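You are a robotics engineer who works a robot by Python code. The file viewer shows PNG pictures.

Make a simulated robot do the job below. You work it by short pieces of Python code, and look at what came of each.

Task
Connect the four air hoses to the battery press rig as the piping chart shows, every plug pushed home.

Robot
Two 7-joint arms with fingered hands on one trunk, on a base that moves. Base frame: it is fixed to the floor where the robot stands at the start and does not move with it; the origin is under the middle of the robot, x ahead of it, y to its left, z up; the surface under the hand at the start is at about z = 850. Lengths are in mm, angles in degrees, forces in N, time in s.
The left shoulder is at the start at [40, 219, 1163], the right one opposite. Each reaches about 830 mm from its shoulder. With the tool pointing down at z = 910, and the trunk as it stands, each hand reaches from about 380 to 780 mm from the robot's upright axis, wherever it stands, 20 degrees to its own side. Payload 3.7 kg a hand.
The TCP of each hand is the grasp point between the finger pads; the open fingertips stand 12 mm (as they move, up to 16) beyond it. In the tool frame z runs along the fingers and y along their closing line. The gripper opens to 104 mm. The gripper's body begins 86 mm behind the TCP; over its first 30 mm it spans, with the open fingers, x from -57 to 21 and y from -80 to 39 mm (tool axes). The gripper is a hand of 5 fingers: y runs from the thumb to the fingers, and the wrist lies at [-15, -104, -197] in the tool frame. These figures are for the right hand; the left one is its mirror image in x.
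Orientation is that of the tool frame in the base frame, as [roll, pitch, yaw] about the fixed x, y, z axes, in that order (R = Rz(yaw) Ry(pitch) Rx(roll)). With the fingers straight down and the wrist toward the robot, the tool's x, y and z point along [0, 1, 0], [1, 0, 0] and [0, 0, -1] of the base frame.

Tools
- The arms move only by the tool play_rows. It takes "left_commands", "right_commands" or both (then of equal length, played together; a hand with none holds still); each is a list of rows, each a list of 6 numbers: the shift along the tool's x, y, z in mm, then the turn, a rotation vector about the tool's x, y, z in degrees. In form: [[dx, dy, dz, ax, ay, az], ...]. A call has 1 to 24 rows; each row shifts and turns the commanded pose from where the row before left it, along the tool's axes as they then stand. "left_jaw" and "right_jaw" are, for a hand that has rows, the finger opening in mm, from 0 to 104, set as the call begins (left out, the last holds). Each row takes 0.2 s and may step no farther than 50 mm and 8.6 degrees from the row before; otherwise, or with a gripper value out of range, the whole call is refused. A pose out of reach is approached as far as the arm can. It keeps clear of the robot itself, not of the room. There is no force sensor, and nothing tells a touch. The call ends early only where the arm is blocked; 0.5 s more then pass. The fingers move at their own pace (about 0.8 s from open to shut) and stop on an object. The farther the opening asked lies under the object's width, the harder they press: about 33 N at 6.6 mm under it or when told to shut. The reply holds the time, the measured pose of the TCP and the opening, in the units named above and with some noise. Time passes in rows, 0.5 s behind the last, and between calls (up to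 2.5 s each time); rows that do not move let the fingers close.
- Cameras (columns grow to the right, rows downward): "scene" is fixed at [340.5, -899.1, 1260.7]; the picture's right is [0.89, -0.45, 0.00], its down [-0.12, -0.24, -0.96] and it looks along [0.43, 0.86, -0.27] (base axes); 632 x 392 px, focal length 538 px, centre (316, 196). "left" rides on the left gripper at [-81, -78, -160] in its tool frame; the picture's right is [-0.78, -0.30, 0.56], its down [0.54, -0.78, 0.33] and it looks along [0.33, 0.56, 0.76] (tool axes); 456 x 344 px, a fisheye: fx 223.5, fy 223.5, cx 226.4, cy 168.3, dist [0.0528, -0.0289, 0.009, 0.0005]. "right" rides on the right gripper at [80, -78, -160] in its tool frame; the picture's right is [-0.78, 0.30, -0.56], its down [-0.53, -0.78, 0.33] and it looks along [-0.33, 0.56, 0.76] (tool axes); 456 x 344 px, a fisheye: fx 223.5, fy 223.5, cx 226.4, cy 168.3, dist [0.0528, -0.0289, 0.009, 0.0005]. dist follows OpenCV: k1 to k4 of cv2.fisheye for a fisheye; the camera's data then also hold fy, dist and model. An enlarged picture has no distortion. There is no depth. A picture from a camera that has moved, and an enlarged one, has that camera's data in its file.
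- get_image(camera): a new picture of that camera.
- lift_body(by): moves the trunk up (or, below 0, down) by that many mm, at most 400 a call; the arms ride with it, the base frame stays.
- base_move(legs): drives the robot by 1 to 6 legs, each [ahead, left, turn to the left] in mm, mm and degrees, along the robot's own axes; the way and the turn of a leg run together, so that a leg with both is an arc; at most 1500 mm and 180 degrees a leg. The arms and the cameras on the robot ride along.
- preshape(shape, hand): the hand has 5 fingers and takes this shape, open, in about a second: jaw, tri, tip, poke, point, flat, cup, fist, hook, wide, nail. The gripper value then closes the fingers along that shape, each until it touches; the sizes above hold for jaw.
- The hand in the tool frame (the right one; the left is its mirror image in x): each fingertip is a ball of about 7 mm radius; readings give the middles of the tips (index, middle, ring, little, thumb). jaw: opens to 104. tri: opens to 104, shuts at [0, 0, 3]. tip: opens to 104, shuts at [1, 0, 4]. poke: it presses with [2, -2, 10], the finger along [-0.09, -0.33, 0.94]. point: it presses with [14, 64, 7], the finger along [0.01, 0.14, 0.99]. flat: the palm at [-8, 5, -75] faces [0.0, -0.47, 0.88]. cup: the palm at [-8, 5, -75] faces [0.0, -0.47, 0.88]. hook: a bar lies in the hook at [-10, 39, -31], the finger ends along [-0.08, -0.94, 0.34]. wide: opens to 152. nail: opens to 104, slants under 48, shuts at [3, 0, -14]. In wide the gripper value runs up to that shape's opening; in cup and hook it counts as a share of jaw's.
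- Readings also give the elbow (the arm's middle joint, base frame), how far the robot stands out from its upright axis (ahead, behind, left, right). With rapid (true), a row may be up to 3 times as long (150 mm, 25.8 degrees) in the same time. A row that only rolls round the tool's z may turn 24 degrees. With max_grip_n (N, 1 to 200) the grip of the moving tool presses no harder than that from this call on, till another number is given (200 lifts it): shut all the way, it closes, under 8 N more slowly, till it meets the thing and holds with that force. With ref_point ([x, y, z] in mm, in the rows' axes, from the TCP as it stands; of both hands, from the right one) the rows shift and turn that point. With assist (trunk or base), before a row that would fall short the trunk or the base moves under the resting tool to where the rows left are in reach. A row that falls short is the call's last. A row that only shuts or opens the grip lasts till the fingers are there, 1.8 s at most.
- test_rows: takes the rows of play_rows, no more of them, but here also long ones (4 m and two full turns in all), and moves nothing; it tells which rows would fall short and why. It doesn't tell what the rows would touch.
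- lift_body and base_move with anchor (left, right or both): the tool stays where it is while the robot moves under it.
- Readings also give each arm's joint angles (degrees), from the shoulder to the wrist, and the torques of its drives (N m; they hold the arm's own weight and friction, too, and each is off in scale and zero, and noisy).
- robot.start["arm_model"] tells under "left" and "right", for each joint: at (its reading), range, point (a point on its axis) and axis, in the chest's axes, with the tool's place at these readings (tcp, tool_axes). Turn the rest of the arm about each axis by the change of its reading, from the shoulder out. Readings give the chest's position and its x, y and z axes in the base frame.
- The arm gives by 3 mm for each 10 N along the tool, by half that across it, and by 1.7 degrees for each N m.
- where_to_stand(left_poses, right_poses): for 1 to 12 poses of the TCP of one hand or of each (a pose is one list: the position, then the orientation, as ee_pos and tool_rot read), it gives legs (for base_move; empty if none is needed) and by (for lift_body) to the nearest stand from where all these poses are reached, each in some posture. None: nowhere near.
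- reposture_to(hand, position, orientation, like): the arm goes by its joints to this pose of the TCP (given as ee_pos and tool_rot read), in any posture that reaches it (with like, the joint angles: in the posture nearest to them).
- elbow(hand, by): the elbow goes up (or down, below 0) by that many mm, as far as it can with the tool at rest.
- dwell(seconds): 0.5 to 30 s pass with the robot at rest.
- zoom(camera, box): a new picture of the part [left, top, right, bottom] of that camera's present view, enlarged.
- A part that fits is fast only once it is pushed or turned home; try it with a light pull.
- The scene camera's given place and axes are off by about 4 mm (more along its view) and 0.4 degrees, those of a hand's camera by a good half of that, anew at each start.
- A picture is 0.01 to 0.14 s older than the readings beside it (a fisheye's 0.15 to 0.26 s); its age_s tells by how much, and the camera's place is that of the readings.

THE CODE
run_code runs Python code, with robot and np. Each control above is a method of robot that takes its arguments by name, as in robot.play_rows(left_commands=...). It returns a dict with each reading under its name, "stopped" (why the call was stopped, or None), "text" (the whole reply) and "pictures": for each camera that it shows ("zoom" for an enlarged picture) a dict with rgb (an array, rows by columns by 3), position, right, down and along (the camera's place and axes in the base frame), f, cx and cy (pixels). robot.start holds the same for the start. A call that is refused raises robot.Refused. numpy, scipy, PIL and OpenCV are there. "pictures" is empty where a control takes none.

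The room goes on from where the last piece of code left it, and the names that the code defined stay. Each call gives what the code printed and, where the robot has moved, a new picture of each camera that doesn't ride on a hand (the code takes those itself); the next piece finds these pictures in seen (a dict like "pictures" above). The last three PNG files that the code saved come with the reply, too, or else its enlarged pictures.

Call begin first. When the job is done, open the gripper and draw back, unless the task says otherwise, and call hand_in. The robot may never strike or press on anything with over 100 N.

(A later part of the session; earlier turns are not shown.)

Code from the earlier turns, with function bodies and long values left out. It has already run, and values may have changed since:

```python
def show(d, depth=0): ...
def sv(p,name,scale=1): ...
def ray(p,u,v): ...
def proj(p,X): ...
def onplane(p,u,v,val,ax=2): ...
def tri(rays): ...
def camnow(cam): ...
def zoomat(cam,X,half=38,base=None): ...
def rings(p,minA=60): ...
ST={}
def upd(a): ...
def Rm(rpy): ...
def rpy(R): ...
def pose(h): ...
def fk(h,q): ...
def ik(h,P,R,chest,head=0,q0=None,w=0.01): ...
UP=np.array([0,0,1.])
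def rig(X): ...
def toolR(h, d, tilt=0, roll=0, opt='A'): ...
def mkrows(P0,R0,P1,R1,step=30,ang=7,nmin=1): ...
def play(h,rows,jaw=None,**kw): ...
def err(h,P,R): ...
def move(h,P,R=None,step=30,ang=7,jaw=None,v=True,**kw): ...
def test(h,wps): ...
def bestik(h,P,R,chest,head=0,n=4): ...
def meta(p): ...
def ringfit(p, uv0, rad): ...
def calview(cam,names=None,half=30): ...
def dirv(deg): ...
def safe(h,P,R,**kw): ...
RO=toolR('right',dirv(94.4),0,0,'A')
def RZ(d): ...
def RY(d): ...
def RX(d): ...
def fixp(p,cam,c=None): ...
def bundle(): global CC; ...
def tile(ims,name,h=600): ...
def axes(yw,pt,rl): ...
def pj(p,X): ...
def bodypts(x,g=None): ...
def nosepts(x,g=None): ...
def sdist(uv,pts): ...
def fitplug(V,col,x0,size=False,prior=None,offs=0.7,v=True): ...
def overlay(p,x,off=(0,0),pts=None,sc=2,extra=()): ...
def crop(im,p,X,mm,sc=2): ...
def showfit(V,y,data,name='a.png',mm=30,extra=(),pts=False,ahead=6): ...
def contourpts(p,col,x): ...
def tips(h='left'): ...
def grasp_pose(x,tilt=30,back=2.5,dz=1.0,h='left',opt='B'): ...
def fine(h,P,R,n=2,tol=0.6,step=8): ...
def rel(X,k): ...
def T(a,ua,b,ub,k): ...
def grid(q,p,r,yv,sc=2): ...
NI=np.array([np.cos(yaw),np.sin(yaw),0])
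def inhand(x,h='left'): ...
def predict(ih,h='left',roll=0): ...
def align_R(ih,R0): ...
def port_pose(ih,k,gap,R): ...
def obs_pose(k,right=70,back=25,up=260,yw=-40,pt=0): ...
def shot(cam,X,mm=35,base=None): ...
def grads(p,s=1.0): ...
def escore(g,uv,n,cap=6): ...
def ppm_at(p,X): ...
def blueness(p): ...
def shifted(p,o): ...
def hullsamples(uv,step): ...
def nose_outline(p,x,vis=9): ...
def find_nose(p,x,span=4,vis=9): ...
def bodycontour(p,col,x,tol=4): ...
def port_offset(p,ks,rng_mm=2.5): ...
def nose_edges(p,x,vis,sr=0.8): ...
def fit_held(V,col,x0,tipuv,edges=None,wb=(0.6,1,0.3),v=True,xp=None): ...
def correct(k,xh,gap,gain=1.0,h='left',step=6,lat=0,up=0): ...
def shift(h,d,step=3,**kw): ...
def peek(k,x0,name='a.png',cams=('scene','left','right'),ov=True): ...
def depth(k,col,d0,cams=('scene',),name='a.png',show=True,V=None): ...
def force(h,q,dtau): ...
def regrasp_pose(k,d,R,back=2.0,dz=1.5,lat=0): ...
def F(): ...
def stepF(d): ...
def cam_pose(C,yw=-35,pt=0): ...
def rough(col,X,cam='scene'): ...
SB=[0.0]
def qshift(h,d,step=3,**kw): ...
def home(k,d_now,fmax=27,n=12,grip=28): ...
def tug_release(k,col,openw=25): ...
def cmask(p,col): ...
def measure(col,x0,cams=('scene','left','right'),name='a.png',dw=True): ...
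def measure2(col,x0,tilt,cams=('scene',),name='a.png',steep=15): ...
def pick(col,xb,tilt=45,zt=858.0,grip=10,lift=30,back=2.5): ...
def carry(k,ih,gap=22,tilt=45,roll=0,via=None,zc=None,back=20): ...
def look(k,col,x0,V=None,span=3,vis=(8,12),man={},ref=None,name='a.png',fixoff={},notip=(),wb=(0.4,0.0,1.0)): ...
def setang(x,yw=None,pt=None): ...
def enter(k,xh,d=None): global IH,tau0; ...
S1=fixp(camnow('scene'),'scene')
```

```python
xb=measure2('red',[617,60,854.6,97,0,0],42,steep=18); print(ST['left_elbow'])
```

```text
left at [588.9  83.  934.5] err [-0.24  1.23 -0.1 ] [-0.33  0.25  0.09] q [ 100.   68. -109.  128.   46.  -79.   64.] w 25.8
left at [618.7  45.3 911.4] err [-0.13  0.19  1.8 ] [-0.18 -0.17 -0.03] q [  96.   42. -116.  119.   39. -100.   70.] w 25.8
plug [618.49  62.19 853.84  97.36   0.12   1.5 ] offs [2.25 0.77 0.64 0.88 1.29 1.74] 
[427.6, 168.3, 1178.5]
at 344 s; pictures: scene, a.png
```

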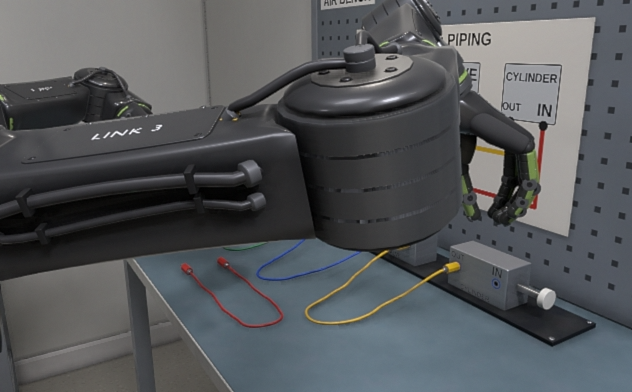

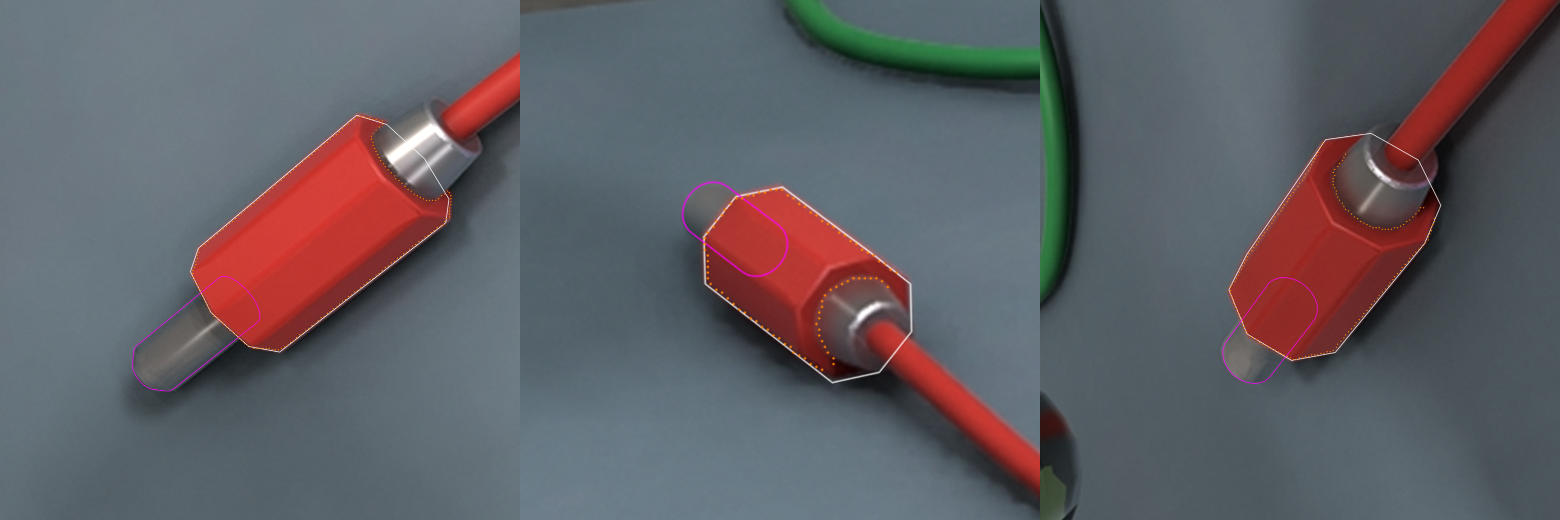

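```python
IH0=pick('red',xb,tilt=42,zt=857.3,back=3.5,grip=11)
```

```text
left at [620.2  57.8 880.9] err [ 0.99  1.2  -0.85] [ 0.39  0.12 -0.19] q [  94.   41. -120.  116.   36.  -97.   73.] w 25.8
left at [618.4  55.8 862. ] err [-0.81 -0.8   2.25] [-0.29 -0.11  0.18] q [  91.   41. -120.  115.   34.  -96.   74.] w 25.8
elbow [431.4, 164.6, 1155.9] tips [array([637.8 ,  60.9 , 858.91]), array([597.72,  55.11, 859.09])]
w 10.0 [-1.1, 10.5, 4.2] [0.8, -12.9, 2.1] [619.9  55.5 861. ]
left at [618.2  54.9 890.1] err [-1.7 -0.6 -0.9] [-0.13  0.21  0.1 ] q [  94.   42. -118.  117.   37.  -98.   72.] w 7.6
w 7.6 [-0.7, 9.3, 5.1] [-1.3, -14.2, 3.8] pred [616.75  61.57 882.79  97.46  -0.1    0.  ]
at 350 s; pictures: scene, a.png
```

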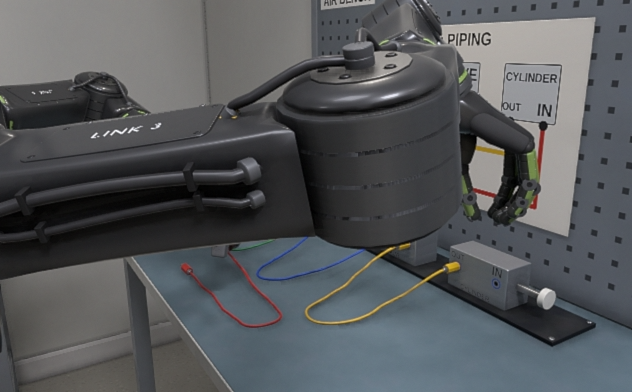

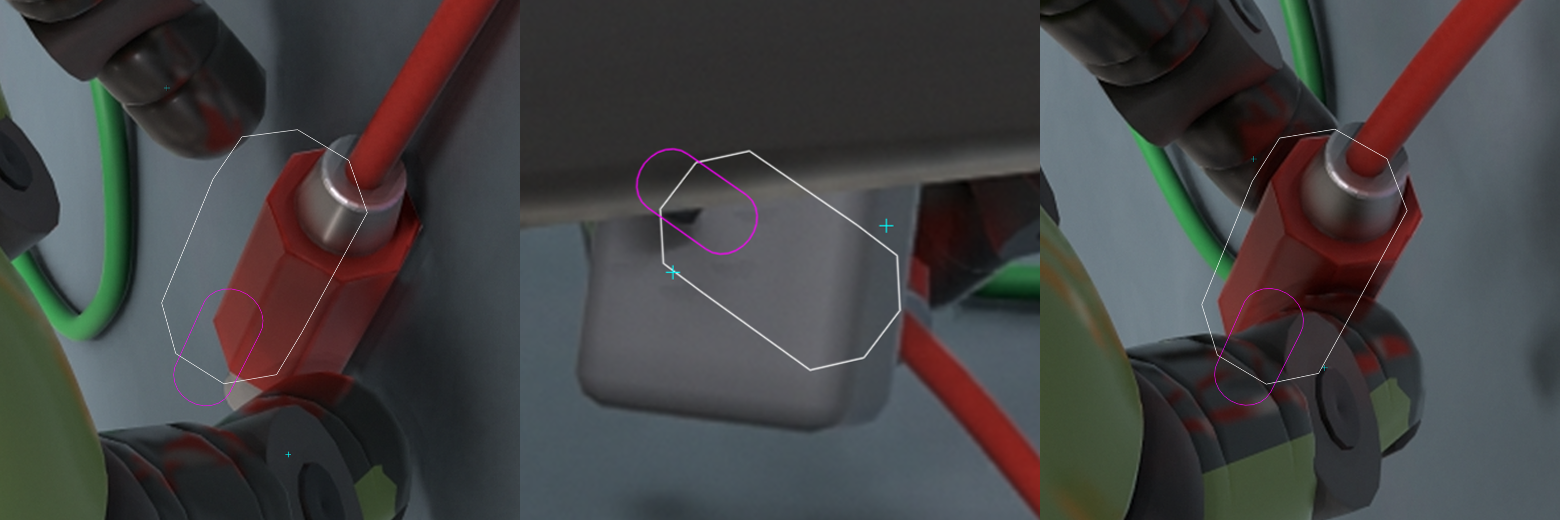

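```python
p,r=pose('left')
safe('left',[p[0],p[1],925],r,step=10)
for P,d in (([720,15,935],62),([785,-100,935],28),([790,-220,930],6)):
    if not safe('left',P,toolR('left',dirv(d),43,0,'B'),step=14,ang=4): break
sv(camnow('right'),'a.png',1.5); sv(camnow('left'),'b.png',1.5)
```

```text
left at [618.9  54.4 925.5] err [ 0.7 -0.5  0.5] [-0.01  0.07  0.07] q [  98.   44. -115.  120.   40. -100.   69.] w 7.6
left at [720.4  14.7 932.6] err [ 0.4 -0.3 -2.4] [ 0.03  0.06 -0.13] q [ 100.   45. -118.  111.   30.  -65.   43.] w 7.4
left at [ 783.5 -100.9  937.4] err [-1.5 -0.9  2.4] [ 0.01 -0.33 -0.14] q [ 102.   35. -120.   98.   36.  -32.   21.] w 7.4
left at [ 791.6 -220.   929. ] err [ 1.6  0.  -1. ] [-0.05  0.5   0.2 ] q [ 106.   19. -128.   87.   50.  -11.    9.] w 7.6
at 361 s; pictures: scene, a.png, b.png
```

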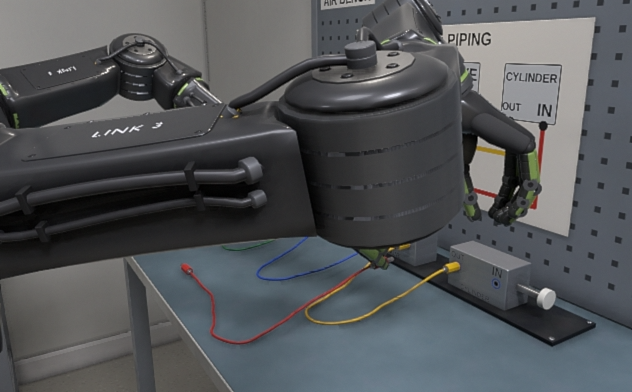

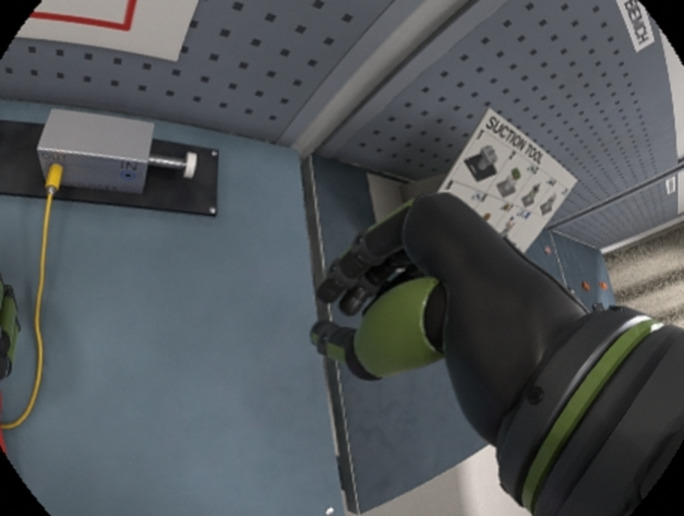

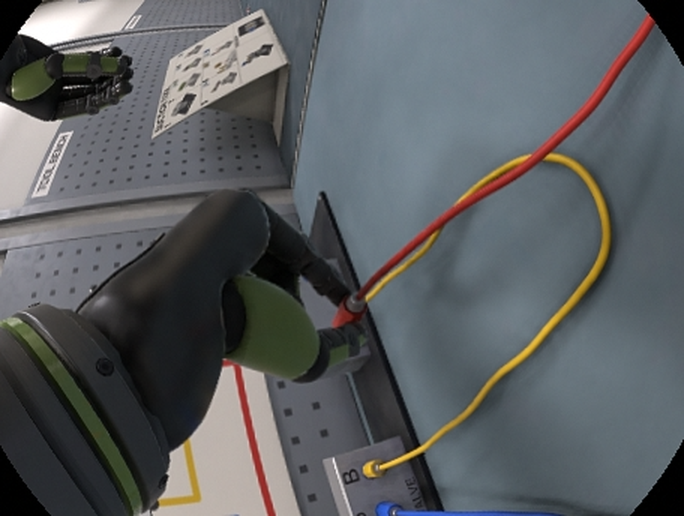

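```python
safe('left',[745,-325,925],toolR('left',NI,43,0,'B'),step=12)
a=upd(robot.base_move(legs=[[105,0,0]]))
print(ST['robot x, y, heading'],pose('left')[0],pose('right')[0],ST['left_grip_width'])
safe('right',*obs_pose('IN',right=0,back=35,up=285,yw=-30)); print(ST['right_elbow'])
carry('IN',IH0,tilt=43,roll=0,zc=912,back=20)
x0=predict(IH0,roll=0)
xh,raw=look('IN','red',x0,span=7,wb=(0.5,0.3,1))
```

```text
left at [ 744.1 -323.6  925.6] err [-0.9  1.4  0.6] [ 0.24 -0.28 -0.19] q [  99.   11. -117.   91.   39.  -27.   17.] w 7.6
[274.5, -261.1, 4.2] [ 848.2 -317.2  922.2] [ 878.8 -453.1 1077.4] 7.6
right at [ 946.7 -427.9 1025.6] err [-0.04  0.18  2.95] [-0.04 -0.09 -0.  ] q [  95.   29.  -86.   71. -123.   85. -108.] w 10.5
[628.2, -592.9, 1186.8]
left at [ 868.7 -324.8  914.4] err [0.07 1.34 2.4 ] [-0.12 -0.31  0.19] q [  99.    7. -120.   83.   46.  -21.   14.] w 7.6
left at [ 888.2 -325.5  904. ] err [-0.36 -0.93 -0.65] [ 0.08 -0.09 -0.31] q [  97.    5. -120.   76.   53.  -18.    6.] w 7.6
scene port off mm [0.2  0.25] score 0.39 nose 1.4 | right port off mm [ 2.2  -1.55] score 0.15 nose 3.2 | plug [ 892.67 -321.81  899.44    5.24    2.33    0.9 ] offs [-0.   -0.01  0.72 -0.59 -0.01 -0.04]
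tip rel port (in,left,up) [-24.53   2.23   2.95] yaw err 0.7 pitch 2.3
at 370 s; pictures: scene, a.png
```

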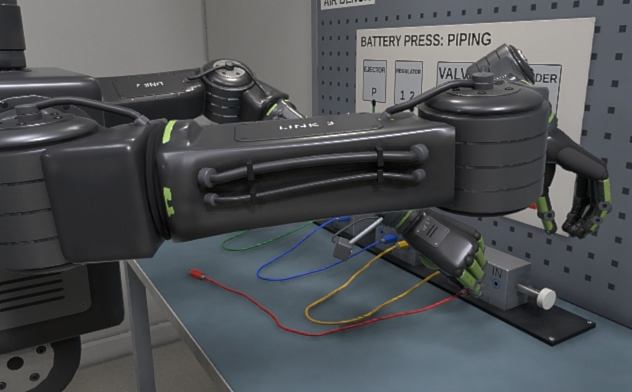

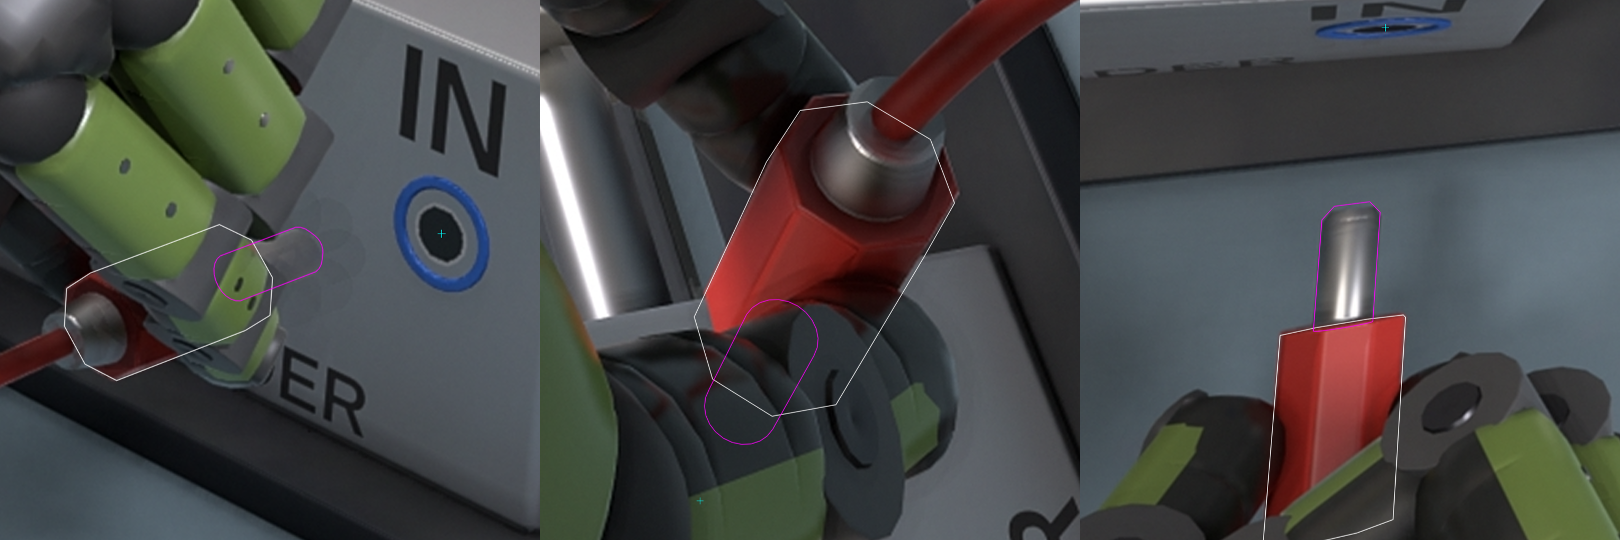

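```python
IH=correct('IN',xh,5.5,gain=0.6); upd(robot.dwell(seconds=0.5))
xh,raw=look('IN','red',predict(IH,roll=xh[5]),wb=(0.6,0.3,1))
```

```text
left at [ 908.5 -326.5  900.7] err [ 1.   -0.64 -1.26] [-0.17  0.49 -0.08] q [  98.    2. -123.   68.   77.  -13.  -15.] w 7.6
scene port off mm [0.45 0.4 ] score 0.30 nose 1.7 | right port off mm [ 2.5 -1.4] score 0.14 nose 2.6 | plug [ 911.67 -321.59  896.11    6.51    0.4     0.57] offs [-0.    0.    1.17 -0.17  0.01 -0.03]
tip rel port (in,left,up) [-5.57  1.59 -1.34] yaw err 2.0 pitch 0.4
at 373 s; pictures: scene, a.png
```

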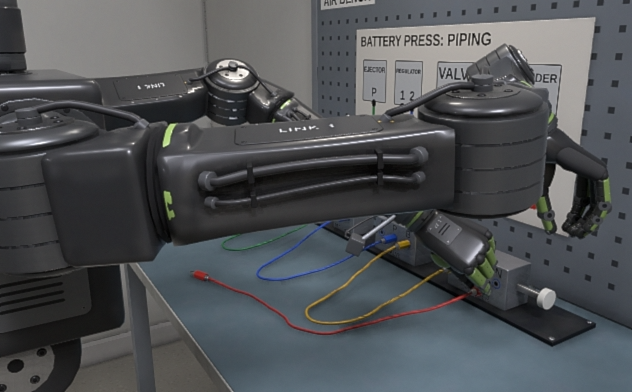

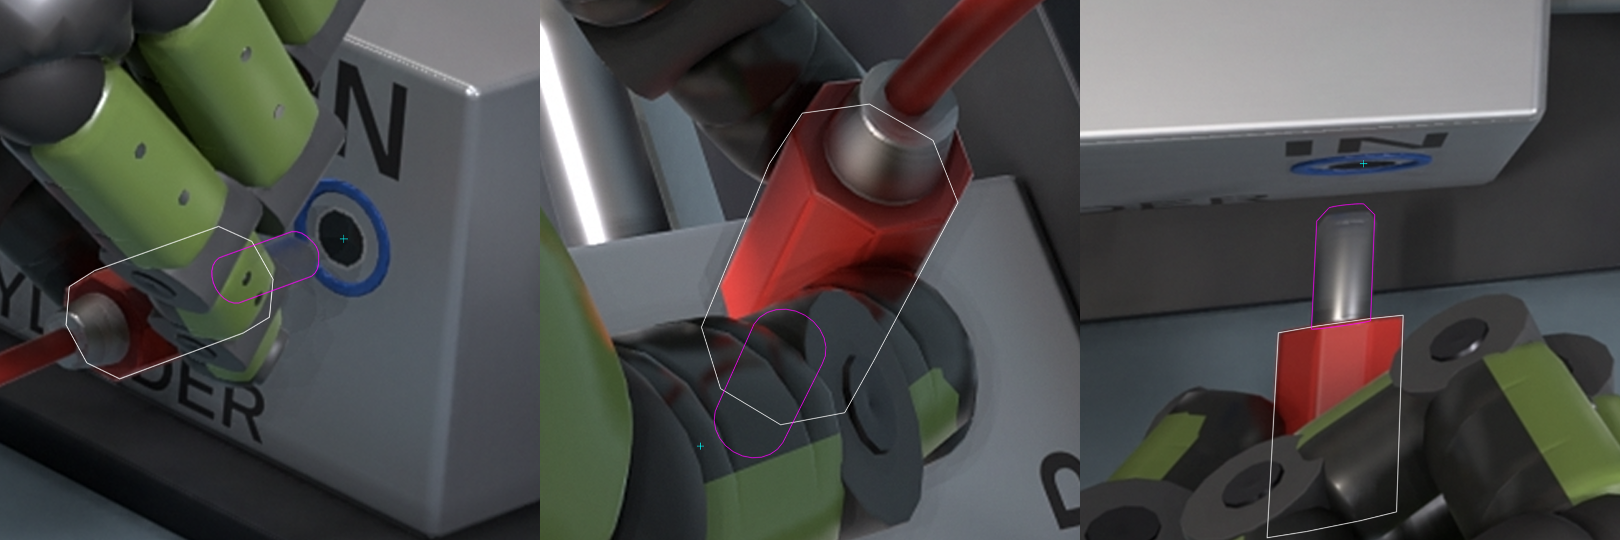

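```python
IH=correct('IN',setang(xh,1.0,0),3.5,up=-0.2); upd(robot.dwell(seconds=0.5))
xh,raw=look('IN','red',predict(IH,roll=xh[5]),wb=(0.6,0.0,1))
```

```text
left at [ 911.1 -325.8  902.4] err [ 1.64  1.05 -0.14] [0.15 0.11 0.53] q [  96.    2. -122.   67.   80.  -14.  -21.] w 6.8
scene port off mm [0.5  0.45] score 0.27 nose 4.0 | right port off mm [ 2.2  -1.55] score 0.14 nose 3.1 | plug [ 913.61 -322.58  898.41    4.42   -0.55    0.36] offs [ 0.    0.01  0.    0.   -0.01 -0.04]
tip rel port (in,left,up) [-3.69 -0.6   0.48] yaw err -0.1 pitch -0.6
at 374 s; pictures: scene, a.png
```

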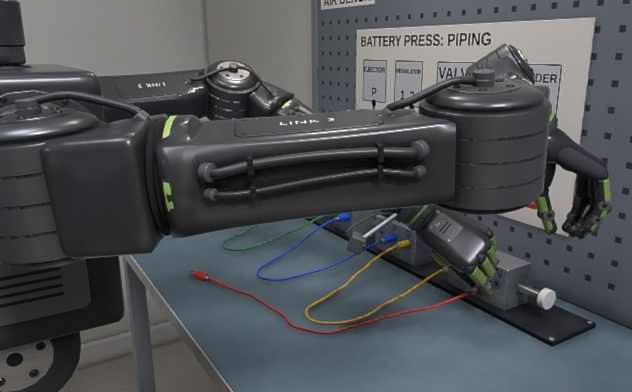

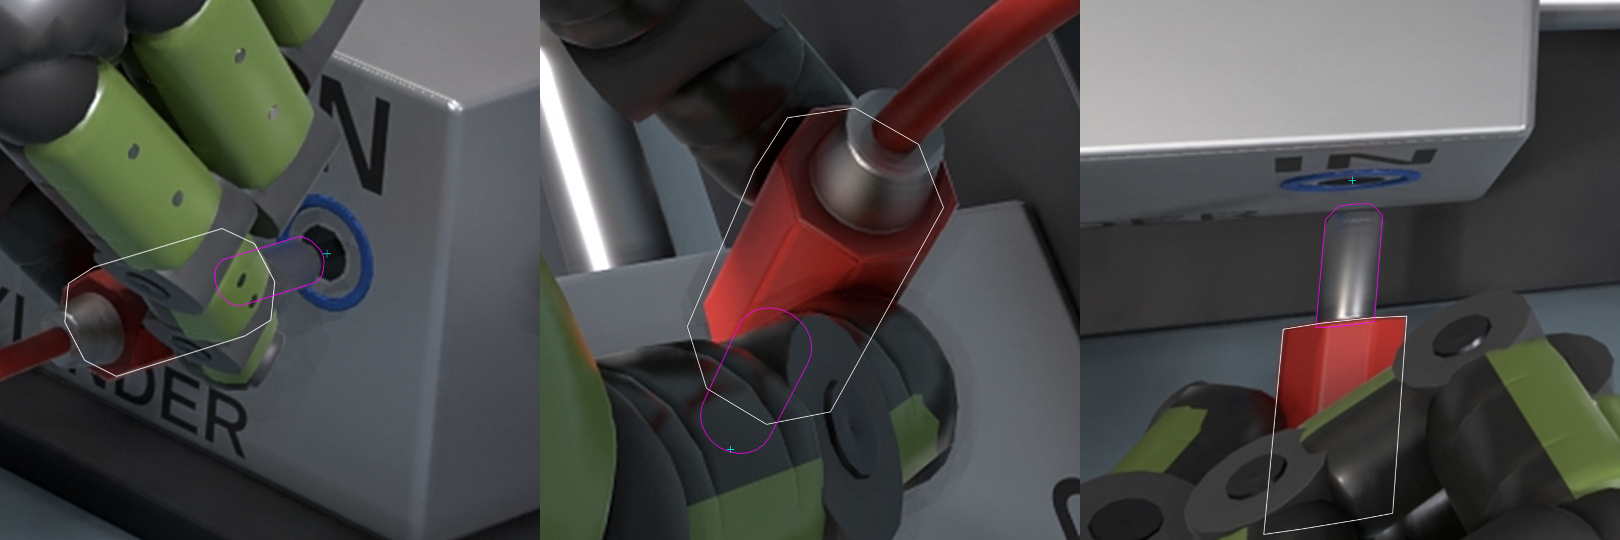

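```python
raw=enter('IN',xh)
```

```text
moved (in,left,up) [ 0.79 -0.16  0.2 ] w 6.7 tips [-1.2, 11.2, 5.4] [0.1, -13.6, 3.1]
moved (in,left,up) [ 8.06  0.47 -1.4 ] w 7.6 tips [-1.2, 11.2, 5.4] [-1.0, -12.6, 3.2]
[1.82 0.88 1.42] [  91.    3. -115.   63.   85.  -18.  -33.]
pred tip [ 5.55 -0.38 -0.87]
at 376 s; pictures: scene, a.png
```

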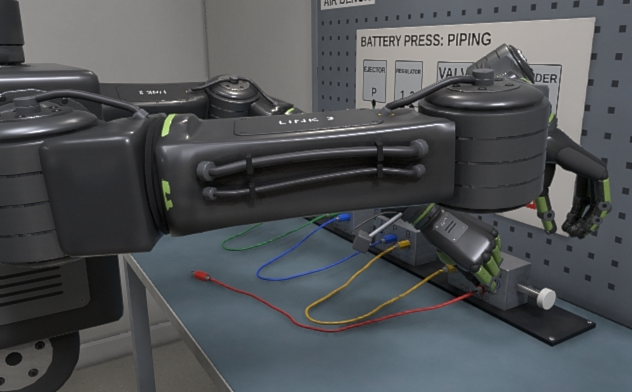

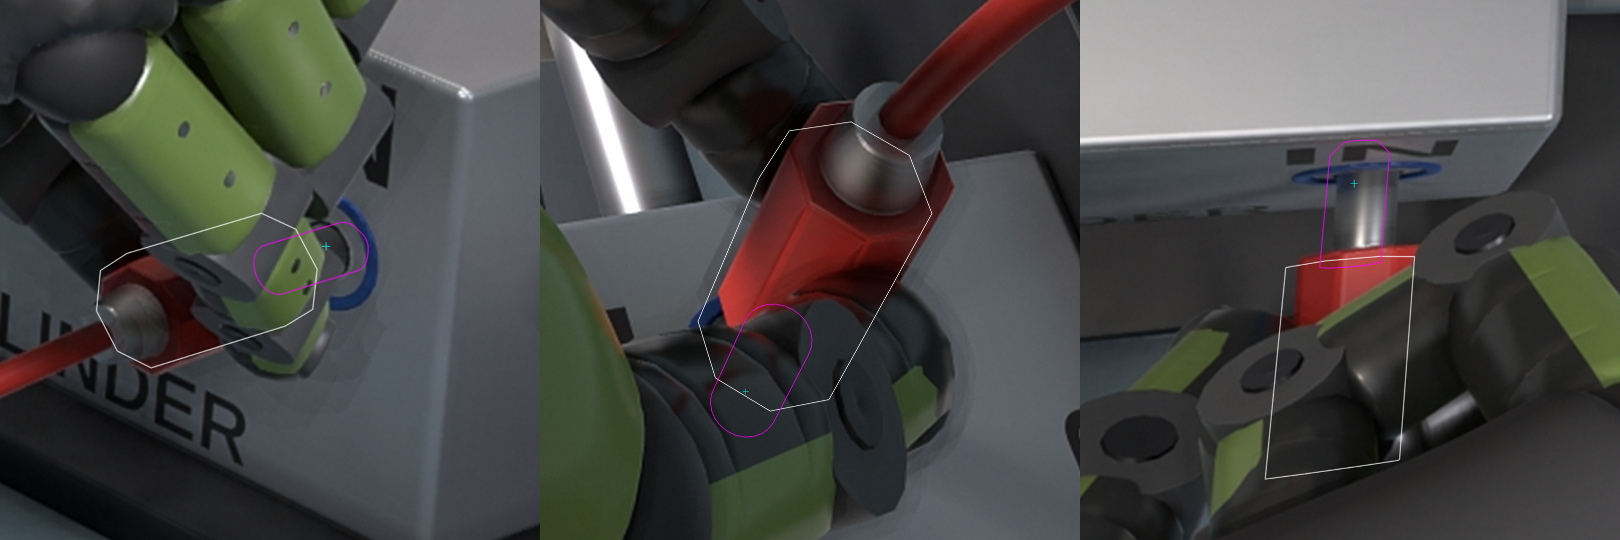

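```python
raw=home('IN',6.0,fmax=30)
```

```text
start -25.067104299159624 [-0.16  1.9   2.82]
  F [1.91 1.11 2.15] tips [-22.35  -3.54  -0.21] adv 2.7
  F [ 6.71 -1.65 -0.63] tips [-20.26  -2.43   0.4 ] adv 4.8
  F [13.11 -3.38 -1.06] tips [-19.24  -3.89   0.32] adv 5.8
  F [16.63 -3.23 -2.79] tips [-18.89  -3.48   1.47] adv 6.2
  F [19.33 -3.56 -0.98] tips [-16.86  -3.03   2.  ] adv 8.2
  F [23.54 -4.75 -3.84] tips [-15.51  -3.09   2.05] adv 9.6
  F [18.35 -1.28 -0.13] tips [-10.39  -3.13   1.45] adv 14.7
pred tip [16.  0.  0.]
at 383 s; pictures: scene, a.png
```

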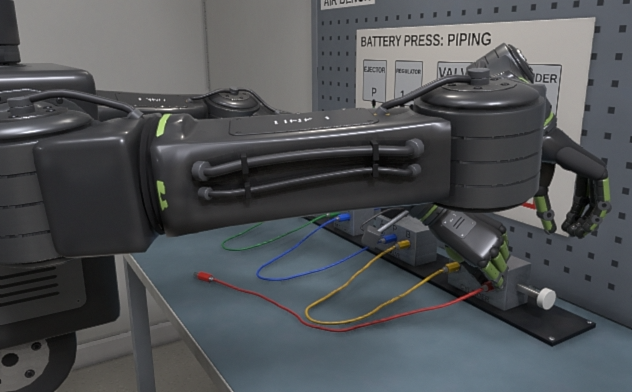

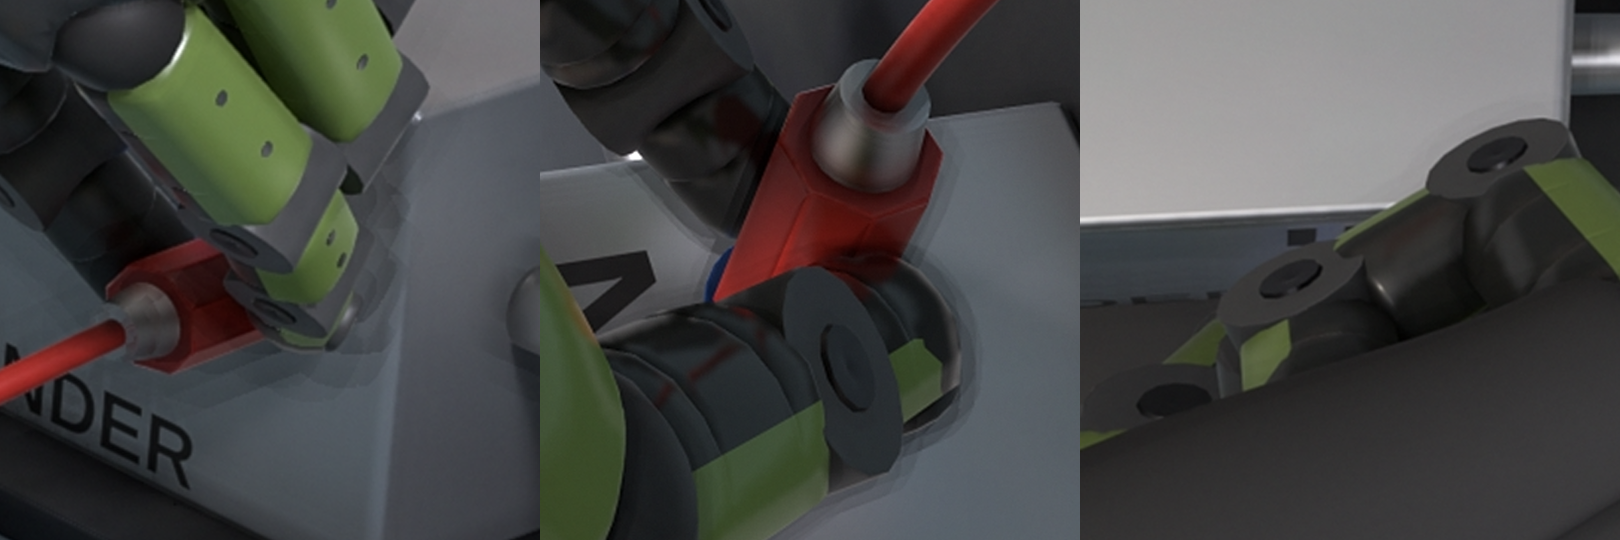

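```python
tug_release('IN','red')
q=shot('scene',[570,10,855],50); sv(q,'b.png')
```

```text
pull [-4.53  2.93  1.69] tips moved -2.9
at 390 s; pictures: scene, a.png, b.png
```

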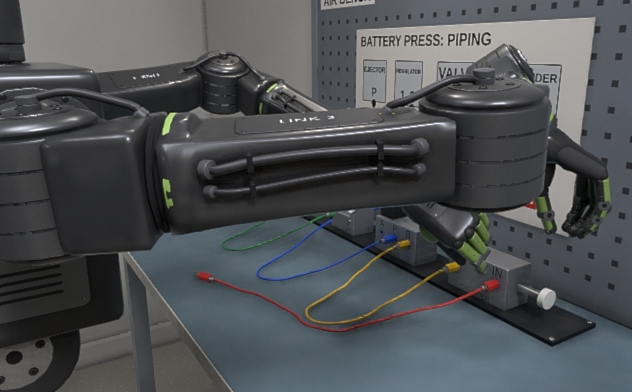

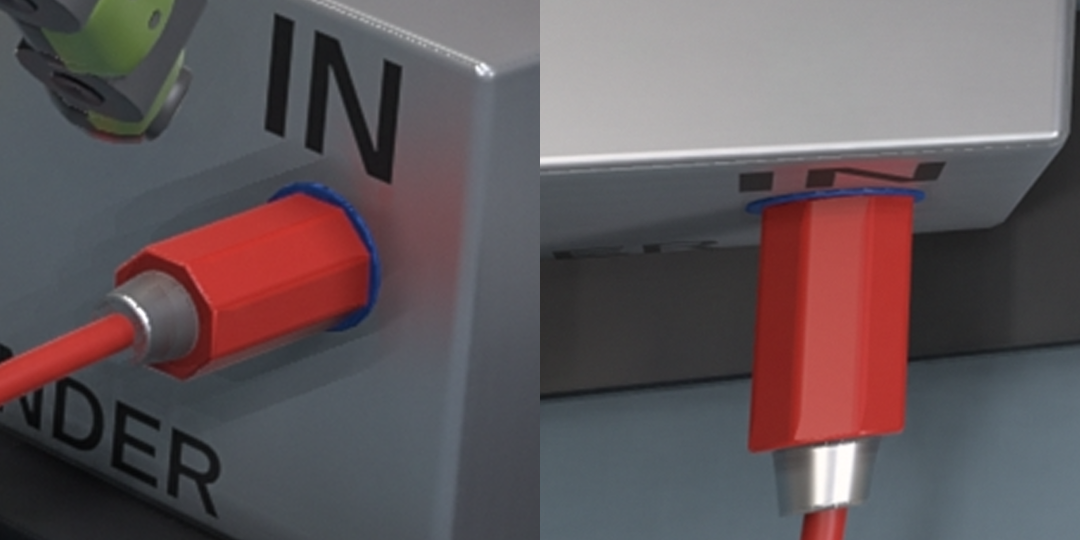

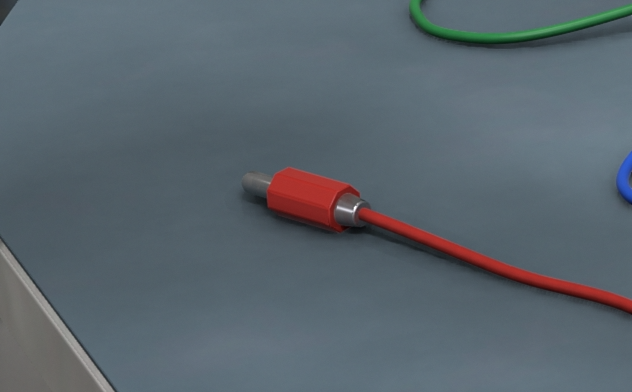

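```python
SB[0]=0.13; X=onplane(q,312,199,854.6); y,data=fitplug([q],'red',np.r_[X,115,0,0],prior=[30,30,0.1,30,0.3,3],offs=0.1); SB[0]=0
xr=y[:6].copy()
safe('left',[810,-150,1000],toolR('left',dirv(50),35,0,'B'))
safe('right',[900,-430,1080],RZ(-30)@RO)
a=upd(robot.base_move(legs=[[-120,-20,0]]))
print(ST['robot x, y, heading'],pose('left')[0],pose('right')[0],ST['right_elbow'],ST['stands out'])
Pg,Rg=grasp_pose(xr,45)
test('left',[(Pg+[0,0,60],Rg),(Pg,Rg)])
```

```text
plug [568.96   8.71 854.57 120.33  -0.41 -12.78] offs [0.   0.03] 
left at [ 809.7 -149.6  996.8] err [-0.3  0.4 -3.2] [-0.68 -0.19  0.  ] q [ 104.   29. -105.  111.   48.  -69.   39.] w 27.1
right at [ 899.7 -432.6 1079.6] err [-0.3 -2.6 -0.4] [-0.04 -0.09 -0.  ] q [ 100.   34.  -84.   83. -119.   94. -106.] w 10.5
[154.3, -292.8, 4.3] [ 690.9 -178.2  997.9] [ 780.6 -461.6 1080.4] [492.5, -647.0, 1212.4] [653.0, 345.0, 418.0, 452.0]
every row is in reach
left fingertips at the last pose, as now bent (base frame): [[588.0, 17.0, 855.0], [582.0, -21.0, 898.0], [577.0, -18.0, 916.0], [575.0, -16.0, 928.0], [554.0, -4.0, 856.0]]
at 395 s; pictures: scene
```

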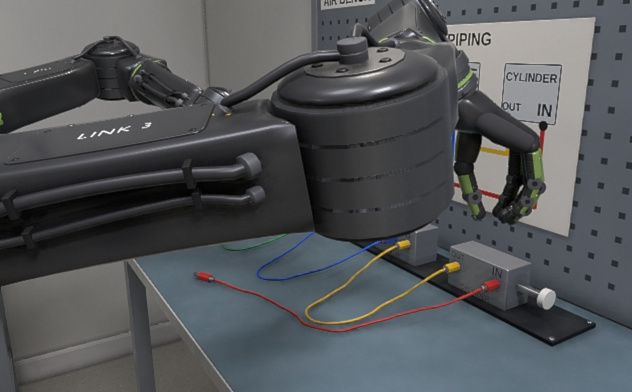

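```python
xr[5]=0
xb=measure2('red',xr,44,steep=20); print(ST['left_elbow'])
```

```text
left at [535.4  17.3 934.4] err [ 0.64 -0.37 -0.2 ] [-0.14  0.24 -0.32] q [  96.   53. -104.  131.   54. -106.   95.] w 28.2
left at [576.9  -3.8 911.8] err [0.36 0.44 2.2 ] [ 0.02 -0.24  0.57] q [ 103.   25. -124.  108.   66. -108.   94.] w 28.2
plug [568.04  11.88 853.72 120.08  -0.62   3.5 ] offs [3.28 1.93 1.71 0.64 1.17 1.86] 
[461.1, 73.6, 1213.7]
at 401 s; pictures: scene, a.png
```

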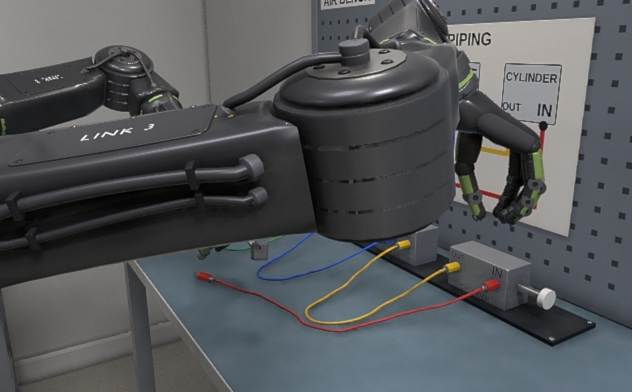

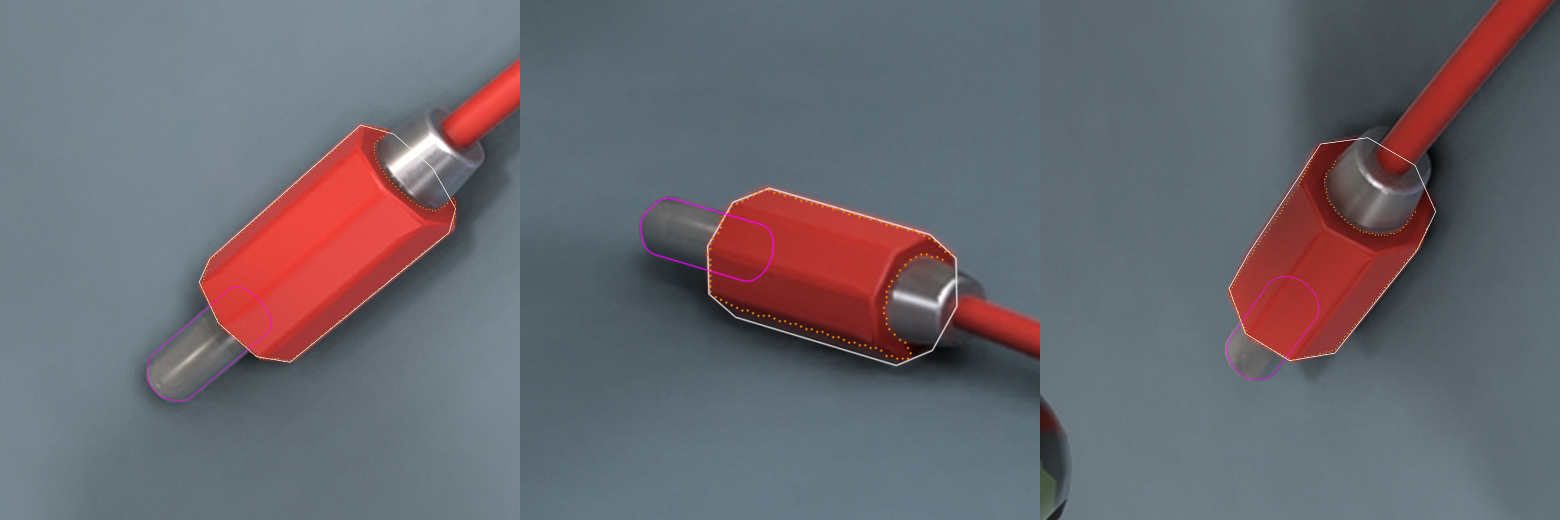

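```python
xb2=xb.copy(); xb2[:3]+=np.cross(UP,dirv(xb[3]))*1.0
IH0=pick('red',xb2,tilt=45,zt=856.3,back=3.5,grip=11)
```

```text
left at [569.3   6.8 879. ] err [-0.76  0.41 -1.63] [-0.07 -0.28 -0.29] q [  99.   25. -127.  108.   62. -106.   95.] w 28.2
left at [569.9   5.1 860.3] err [-0.16 -1.29  1.67] [ 0.11 -0.18 -0.09] q [  96.   24. -128.  106.   60. -104.   96.] w 28.0
elbow [466.5, 70.5, 1187.5] tips [array([585.87,  17.66, 857.48]), array([549.81,  -2.49, 858.74])]
w 8.8 [0.8, 13.1, 4.2] [-0.1, -12.2, 3.1] [571.1   7.5 861.1]
left at [570.4   5.  889.2] err [-0.7 -2.5 -1.9] [-0.26  0.26 -0.05] q [ 100.   26. -126.  108.   62. -106.   95.] w 8.3
w 8.3 [-1.1, 12.2, 4.9] [-0.2, -12.7, 3.5] pred [566.44   8.95 882.   120.03  -0.1    0.  ]
at 407 s; pictures: scene, a.png
```

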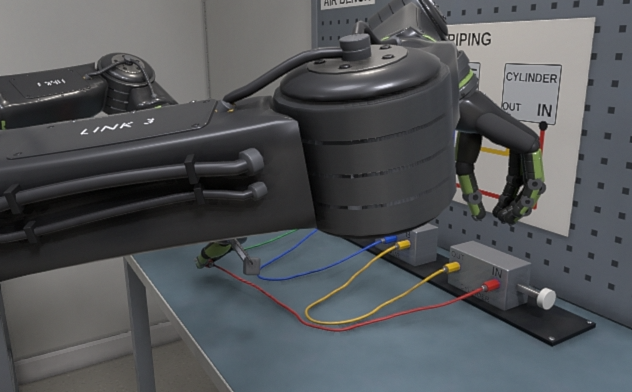

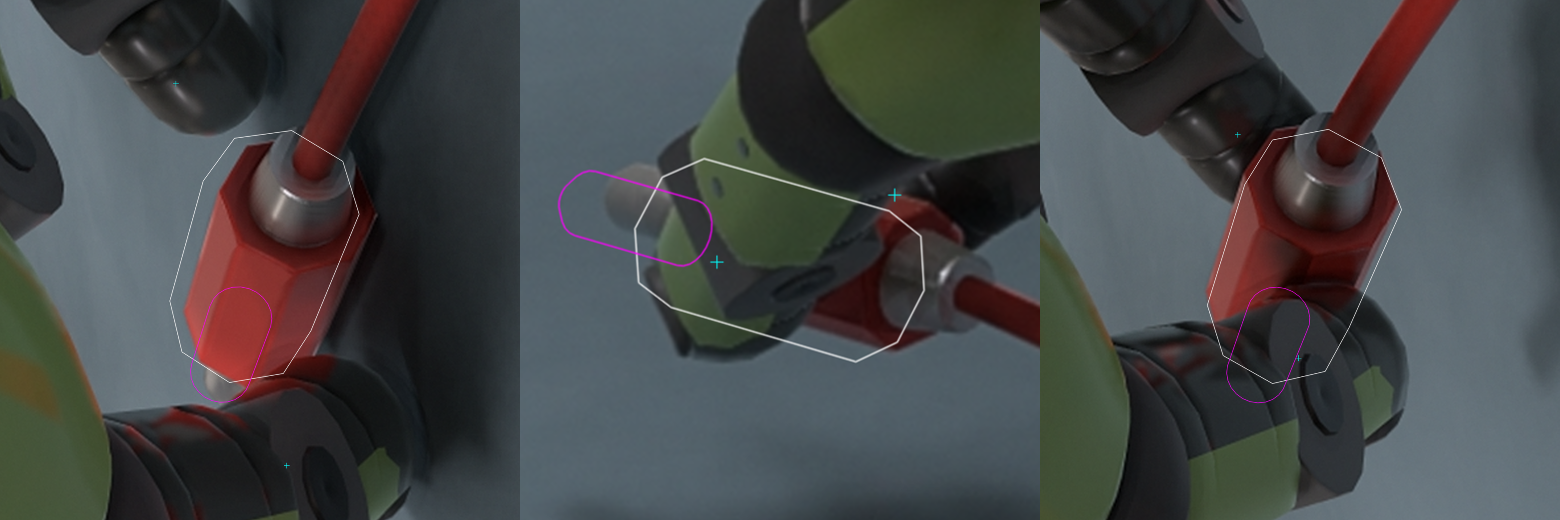

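```python
p,r=pose('left')
safe('left',[p[0]+10,p[1]-8,925],r,step=10)
for P,d in (([650,-10,935],85),([715,-50,935],45),([725,-100,932],10)):
    if not safe('left',P,toolR('left',dirv(d),45,0,'B'),step=12,ang=4): break
a=upd(robot.base_move(legs=[[120,55,0]]))
print(ST['robot x, y, heading'],pose('left')[0],pose('right')[0],ST['left_grip_width'])
```

```text
left at [580.4  -2.6 924.7] err [ 0.   0.3 -0.3] [0. 0. 0.] q [ 104.   25. -124.  108.   66. -108.   92.] w 8.3
left at [650.2  -8.8 934.4] err [ 0.2  1.2 -0.6] [0.22 0.19 0.11] q [ 108.   32. -128.  115.   43.  -88.   68.] w 8.1
left at [713.9 -50.4 934. ] err [-1.1 -0.4 -1. ] [ 0.02 -0.12 -0.07] q [ 106.   43. -125.  112.   26.  -51.   40.] w 7.7
left at [ 726.7 -101.   933. ] err [ 1.7 -1.   1. ] [-0.21 -0.04  0.29] q [ 111.   43. -134.  104.   28.  -10.   19.] w 7.7
[274.7, -225.5, 4.0] [840.5 -34.6 932. ] [ 894.1 -396.2 1080.3] 7.6
at 418 s; pictures: scene
```

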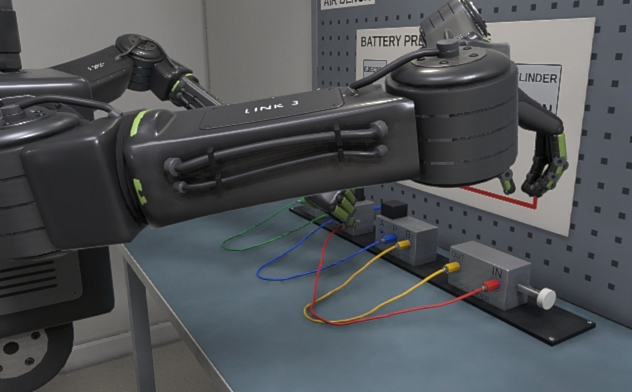

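```python
safe('right',*obs_pose('vA',right=0,back=35,up=285,yw=-28)); print(ST['right_elbow'])
carry('vA',IH0,tilt=46,roll=-20,zc=912,back=18)
print(ST['left_elbow'])
x0=predict(IH0,roll=-20)
xh,raw=look('vA','red',x0,span=7,wb=(0.5,0.3,1))
```

```text
right at [ 926.9 -137.4 1022.1] err [-0.62  0.02  0.31] [ 0.13  0.05 -0.1 ] q [  96.  -14.  -89.   32. -122.   84. -106.] w 10.5
[621.9, -323.6, 1194.6]
left at [849.  -35.6 912.6] err [-0.09 -0.62  0.6 ] [-0.02 -0.11 -0.03] q [  87.   53. -112.   94.   23.   11.   15.] w 9.1
left at [867.5 -34.  904.5] err [ 0.46 -0.43  0.63] [-0.02 -0.11 -0.03] q [  86.   50. -112.   88.   22.   14.   16.] w 9.1
[498.2, 242.8, 1137.2]
scene port off mm [0.15 0.35] score 0.33 nose 5.2 | right port off mm [1.   0.35] score 0.14 nose 2.6 | plug [870.86 -34.08 899.5    7.44   1.37  -6.68] offs [-0.   -0.01  2.03 -0.12  0.   -0.03]
tip rel port (in,left,up) [-23.6    1.62   3.4 ] yaw err 2.9 pitch 1.4
at 425 s; pictures: scene, a.png
```

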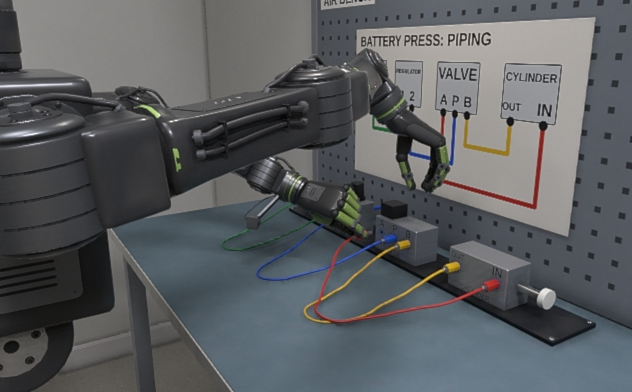

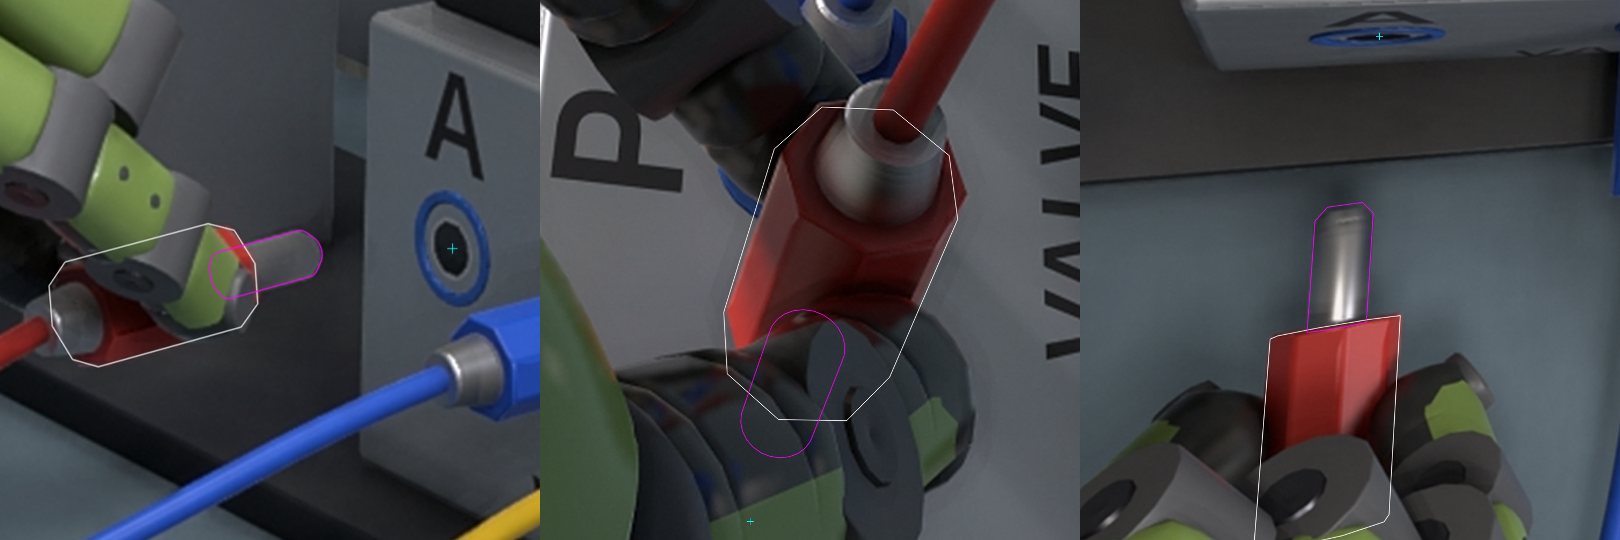

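```python
IH=correct('vA',xh,5.5,gain=0.6); upd(robot.dwell(seconds=0.5))
xh,raw=look('vA','red',predict(IH,roll=-15),wb=(0.6,0.0,1))
```

```text
left at [885.6 -31.8 902.1] err [0.06 1.21 0.64] [0.07 0.37 0.26] q [  88.   46. -116.   81.   22.   20.   20.] w 9.1
scene port off mm [0.2  0.35] score 0.30 nose 1.4 | right port off mm [1.2 0.3] score 0.14 nose 4.5 | plug [888.74 -32.85 896.65   5.83  -0.01  -8.32] offs [-0.    0.   -0.    0.   -0.01 -0.02]
tip rel port (in,left,up) [-5.64  0.64 -0.14] yaw err 1.3 pitch -0.0
at 427 s; pictures: scene, a.png
```

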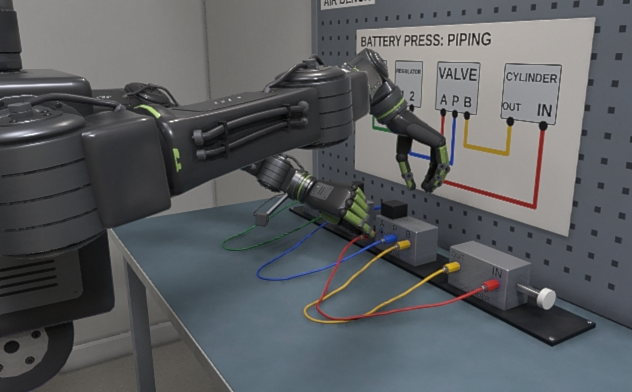

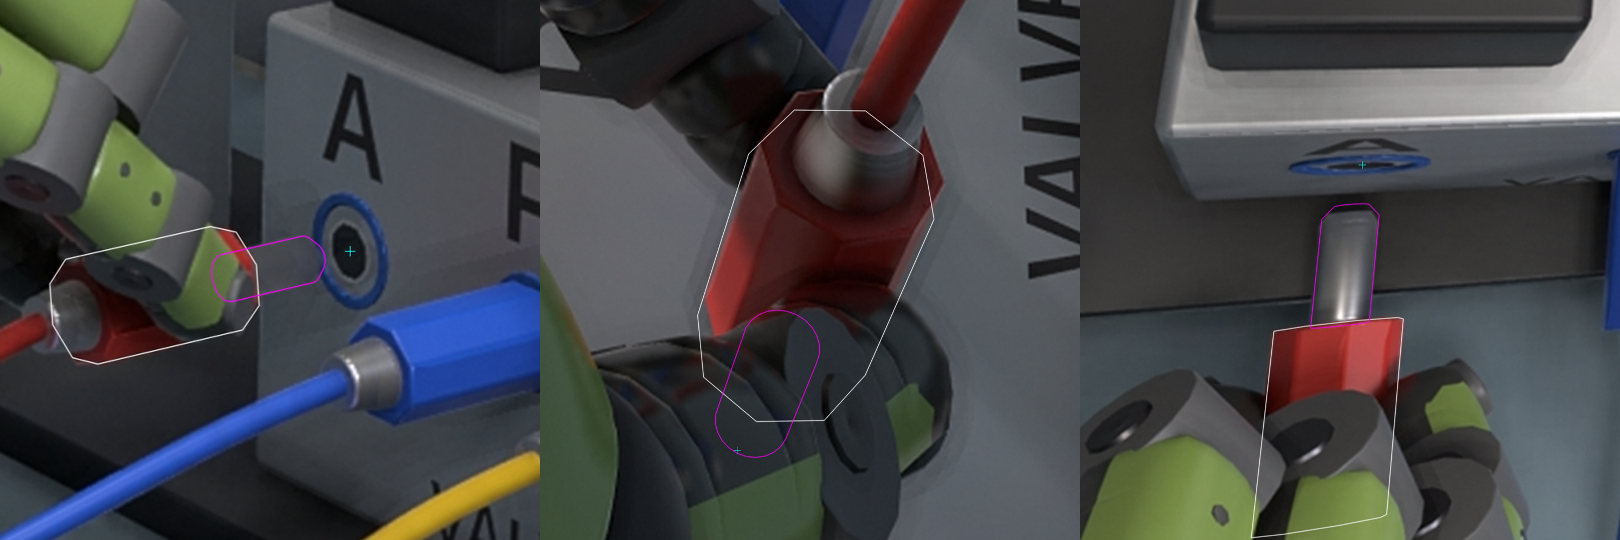

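```python
raw=enter('vA',xh)
```

```text
moved (in,left,up) [ 1.2 -1.3 -0.6] w 9.2 tips [-1.1, 12.2, 4.9] [-1.2, -12.2, 2.7]
moved (in,left,up) [ 9.73 -0.06  0.  ] w 10.2 tips [-0.8, 11.0, 4.3] [-0.6, -12.2, 2.8]
[ 6.66 -0.55 -1.22] [  88.   43. -117.   77.   22.   22.   21.]
pred tip [ 5.7  -0.59 -0.97]
at 430 s; pictures: scene, a.png
```

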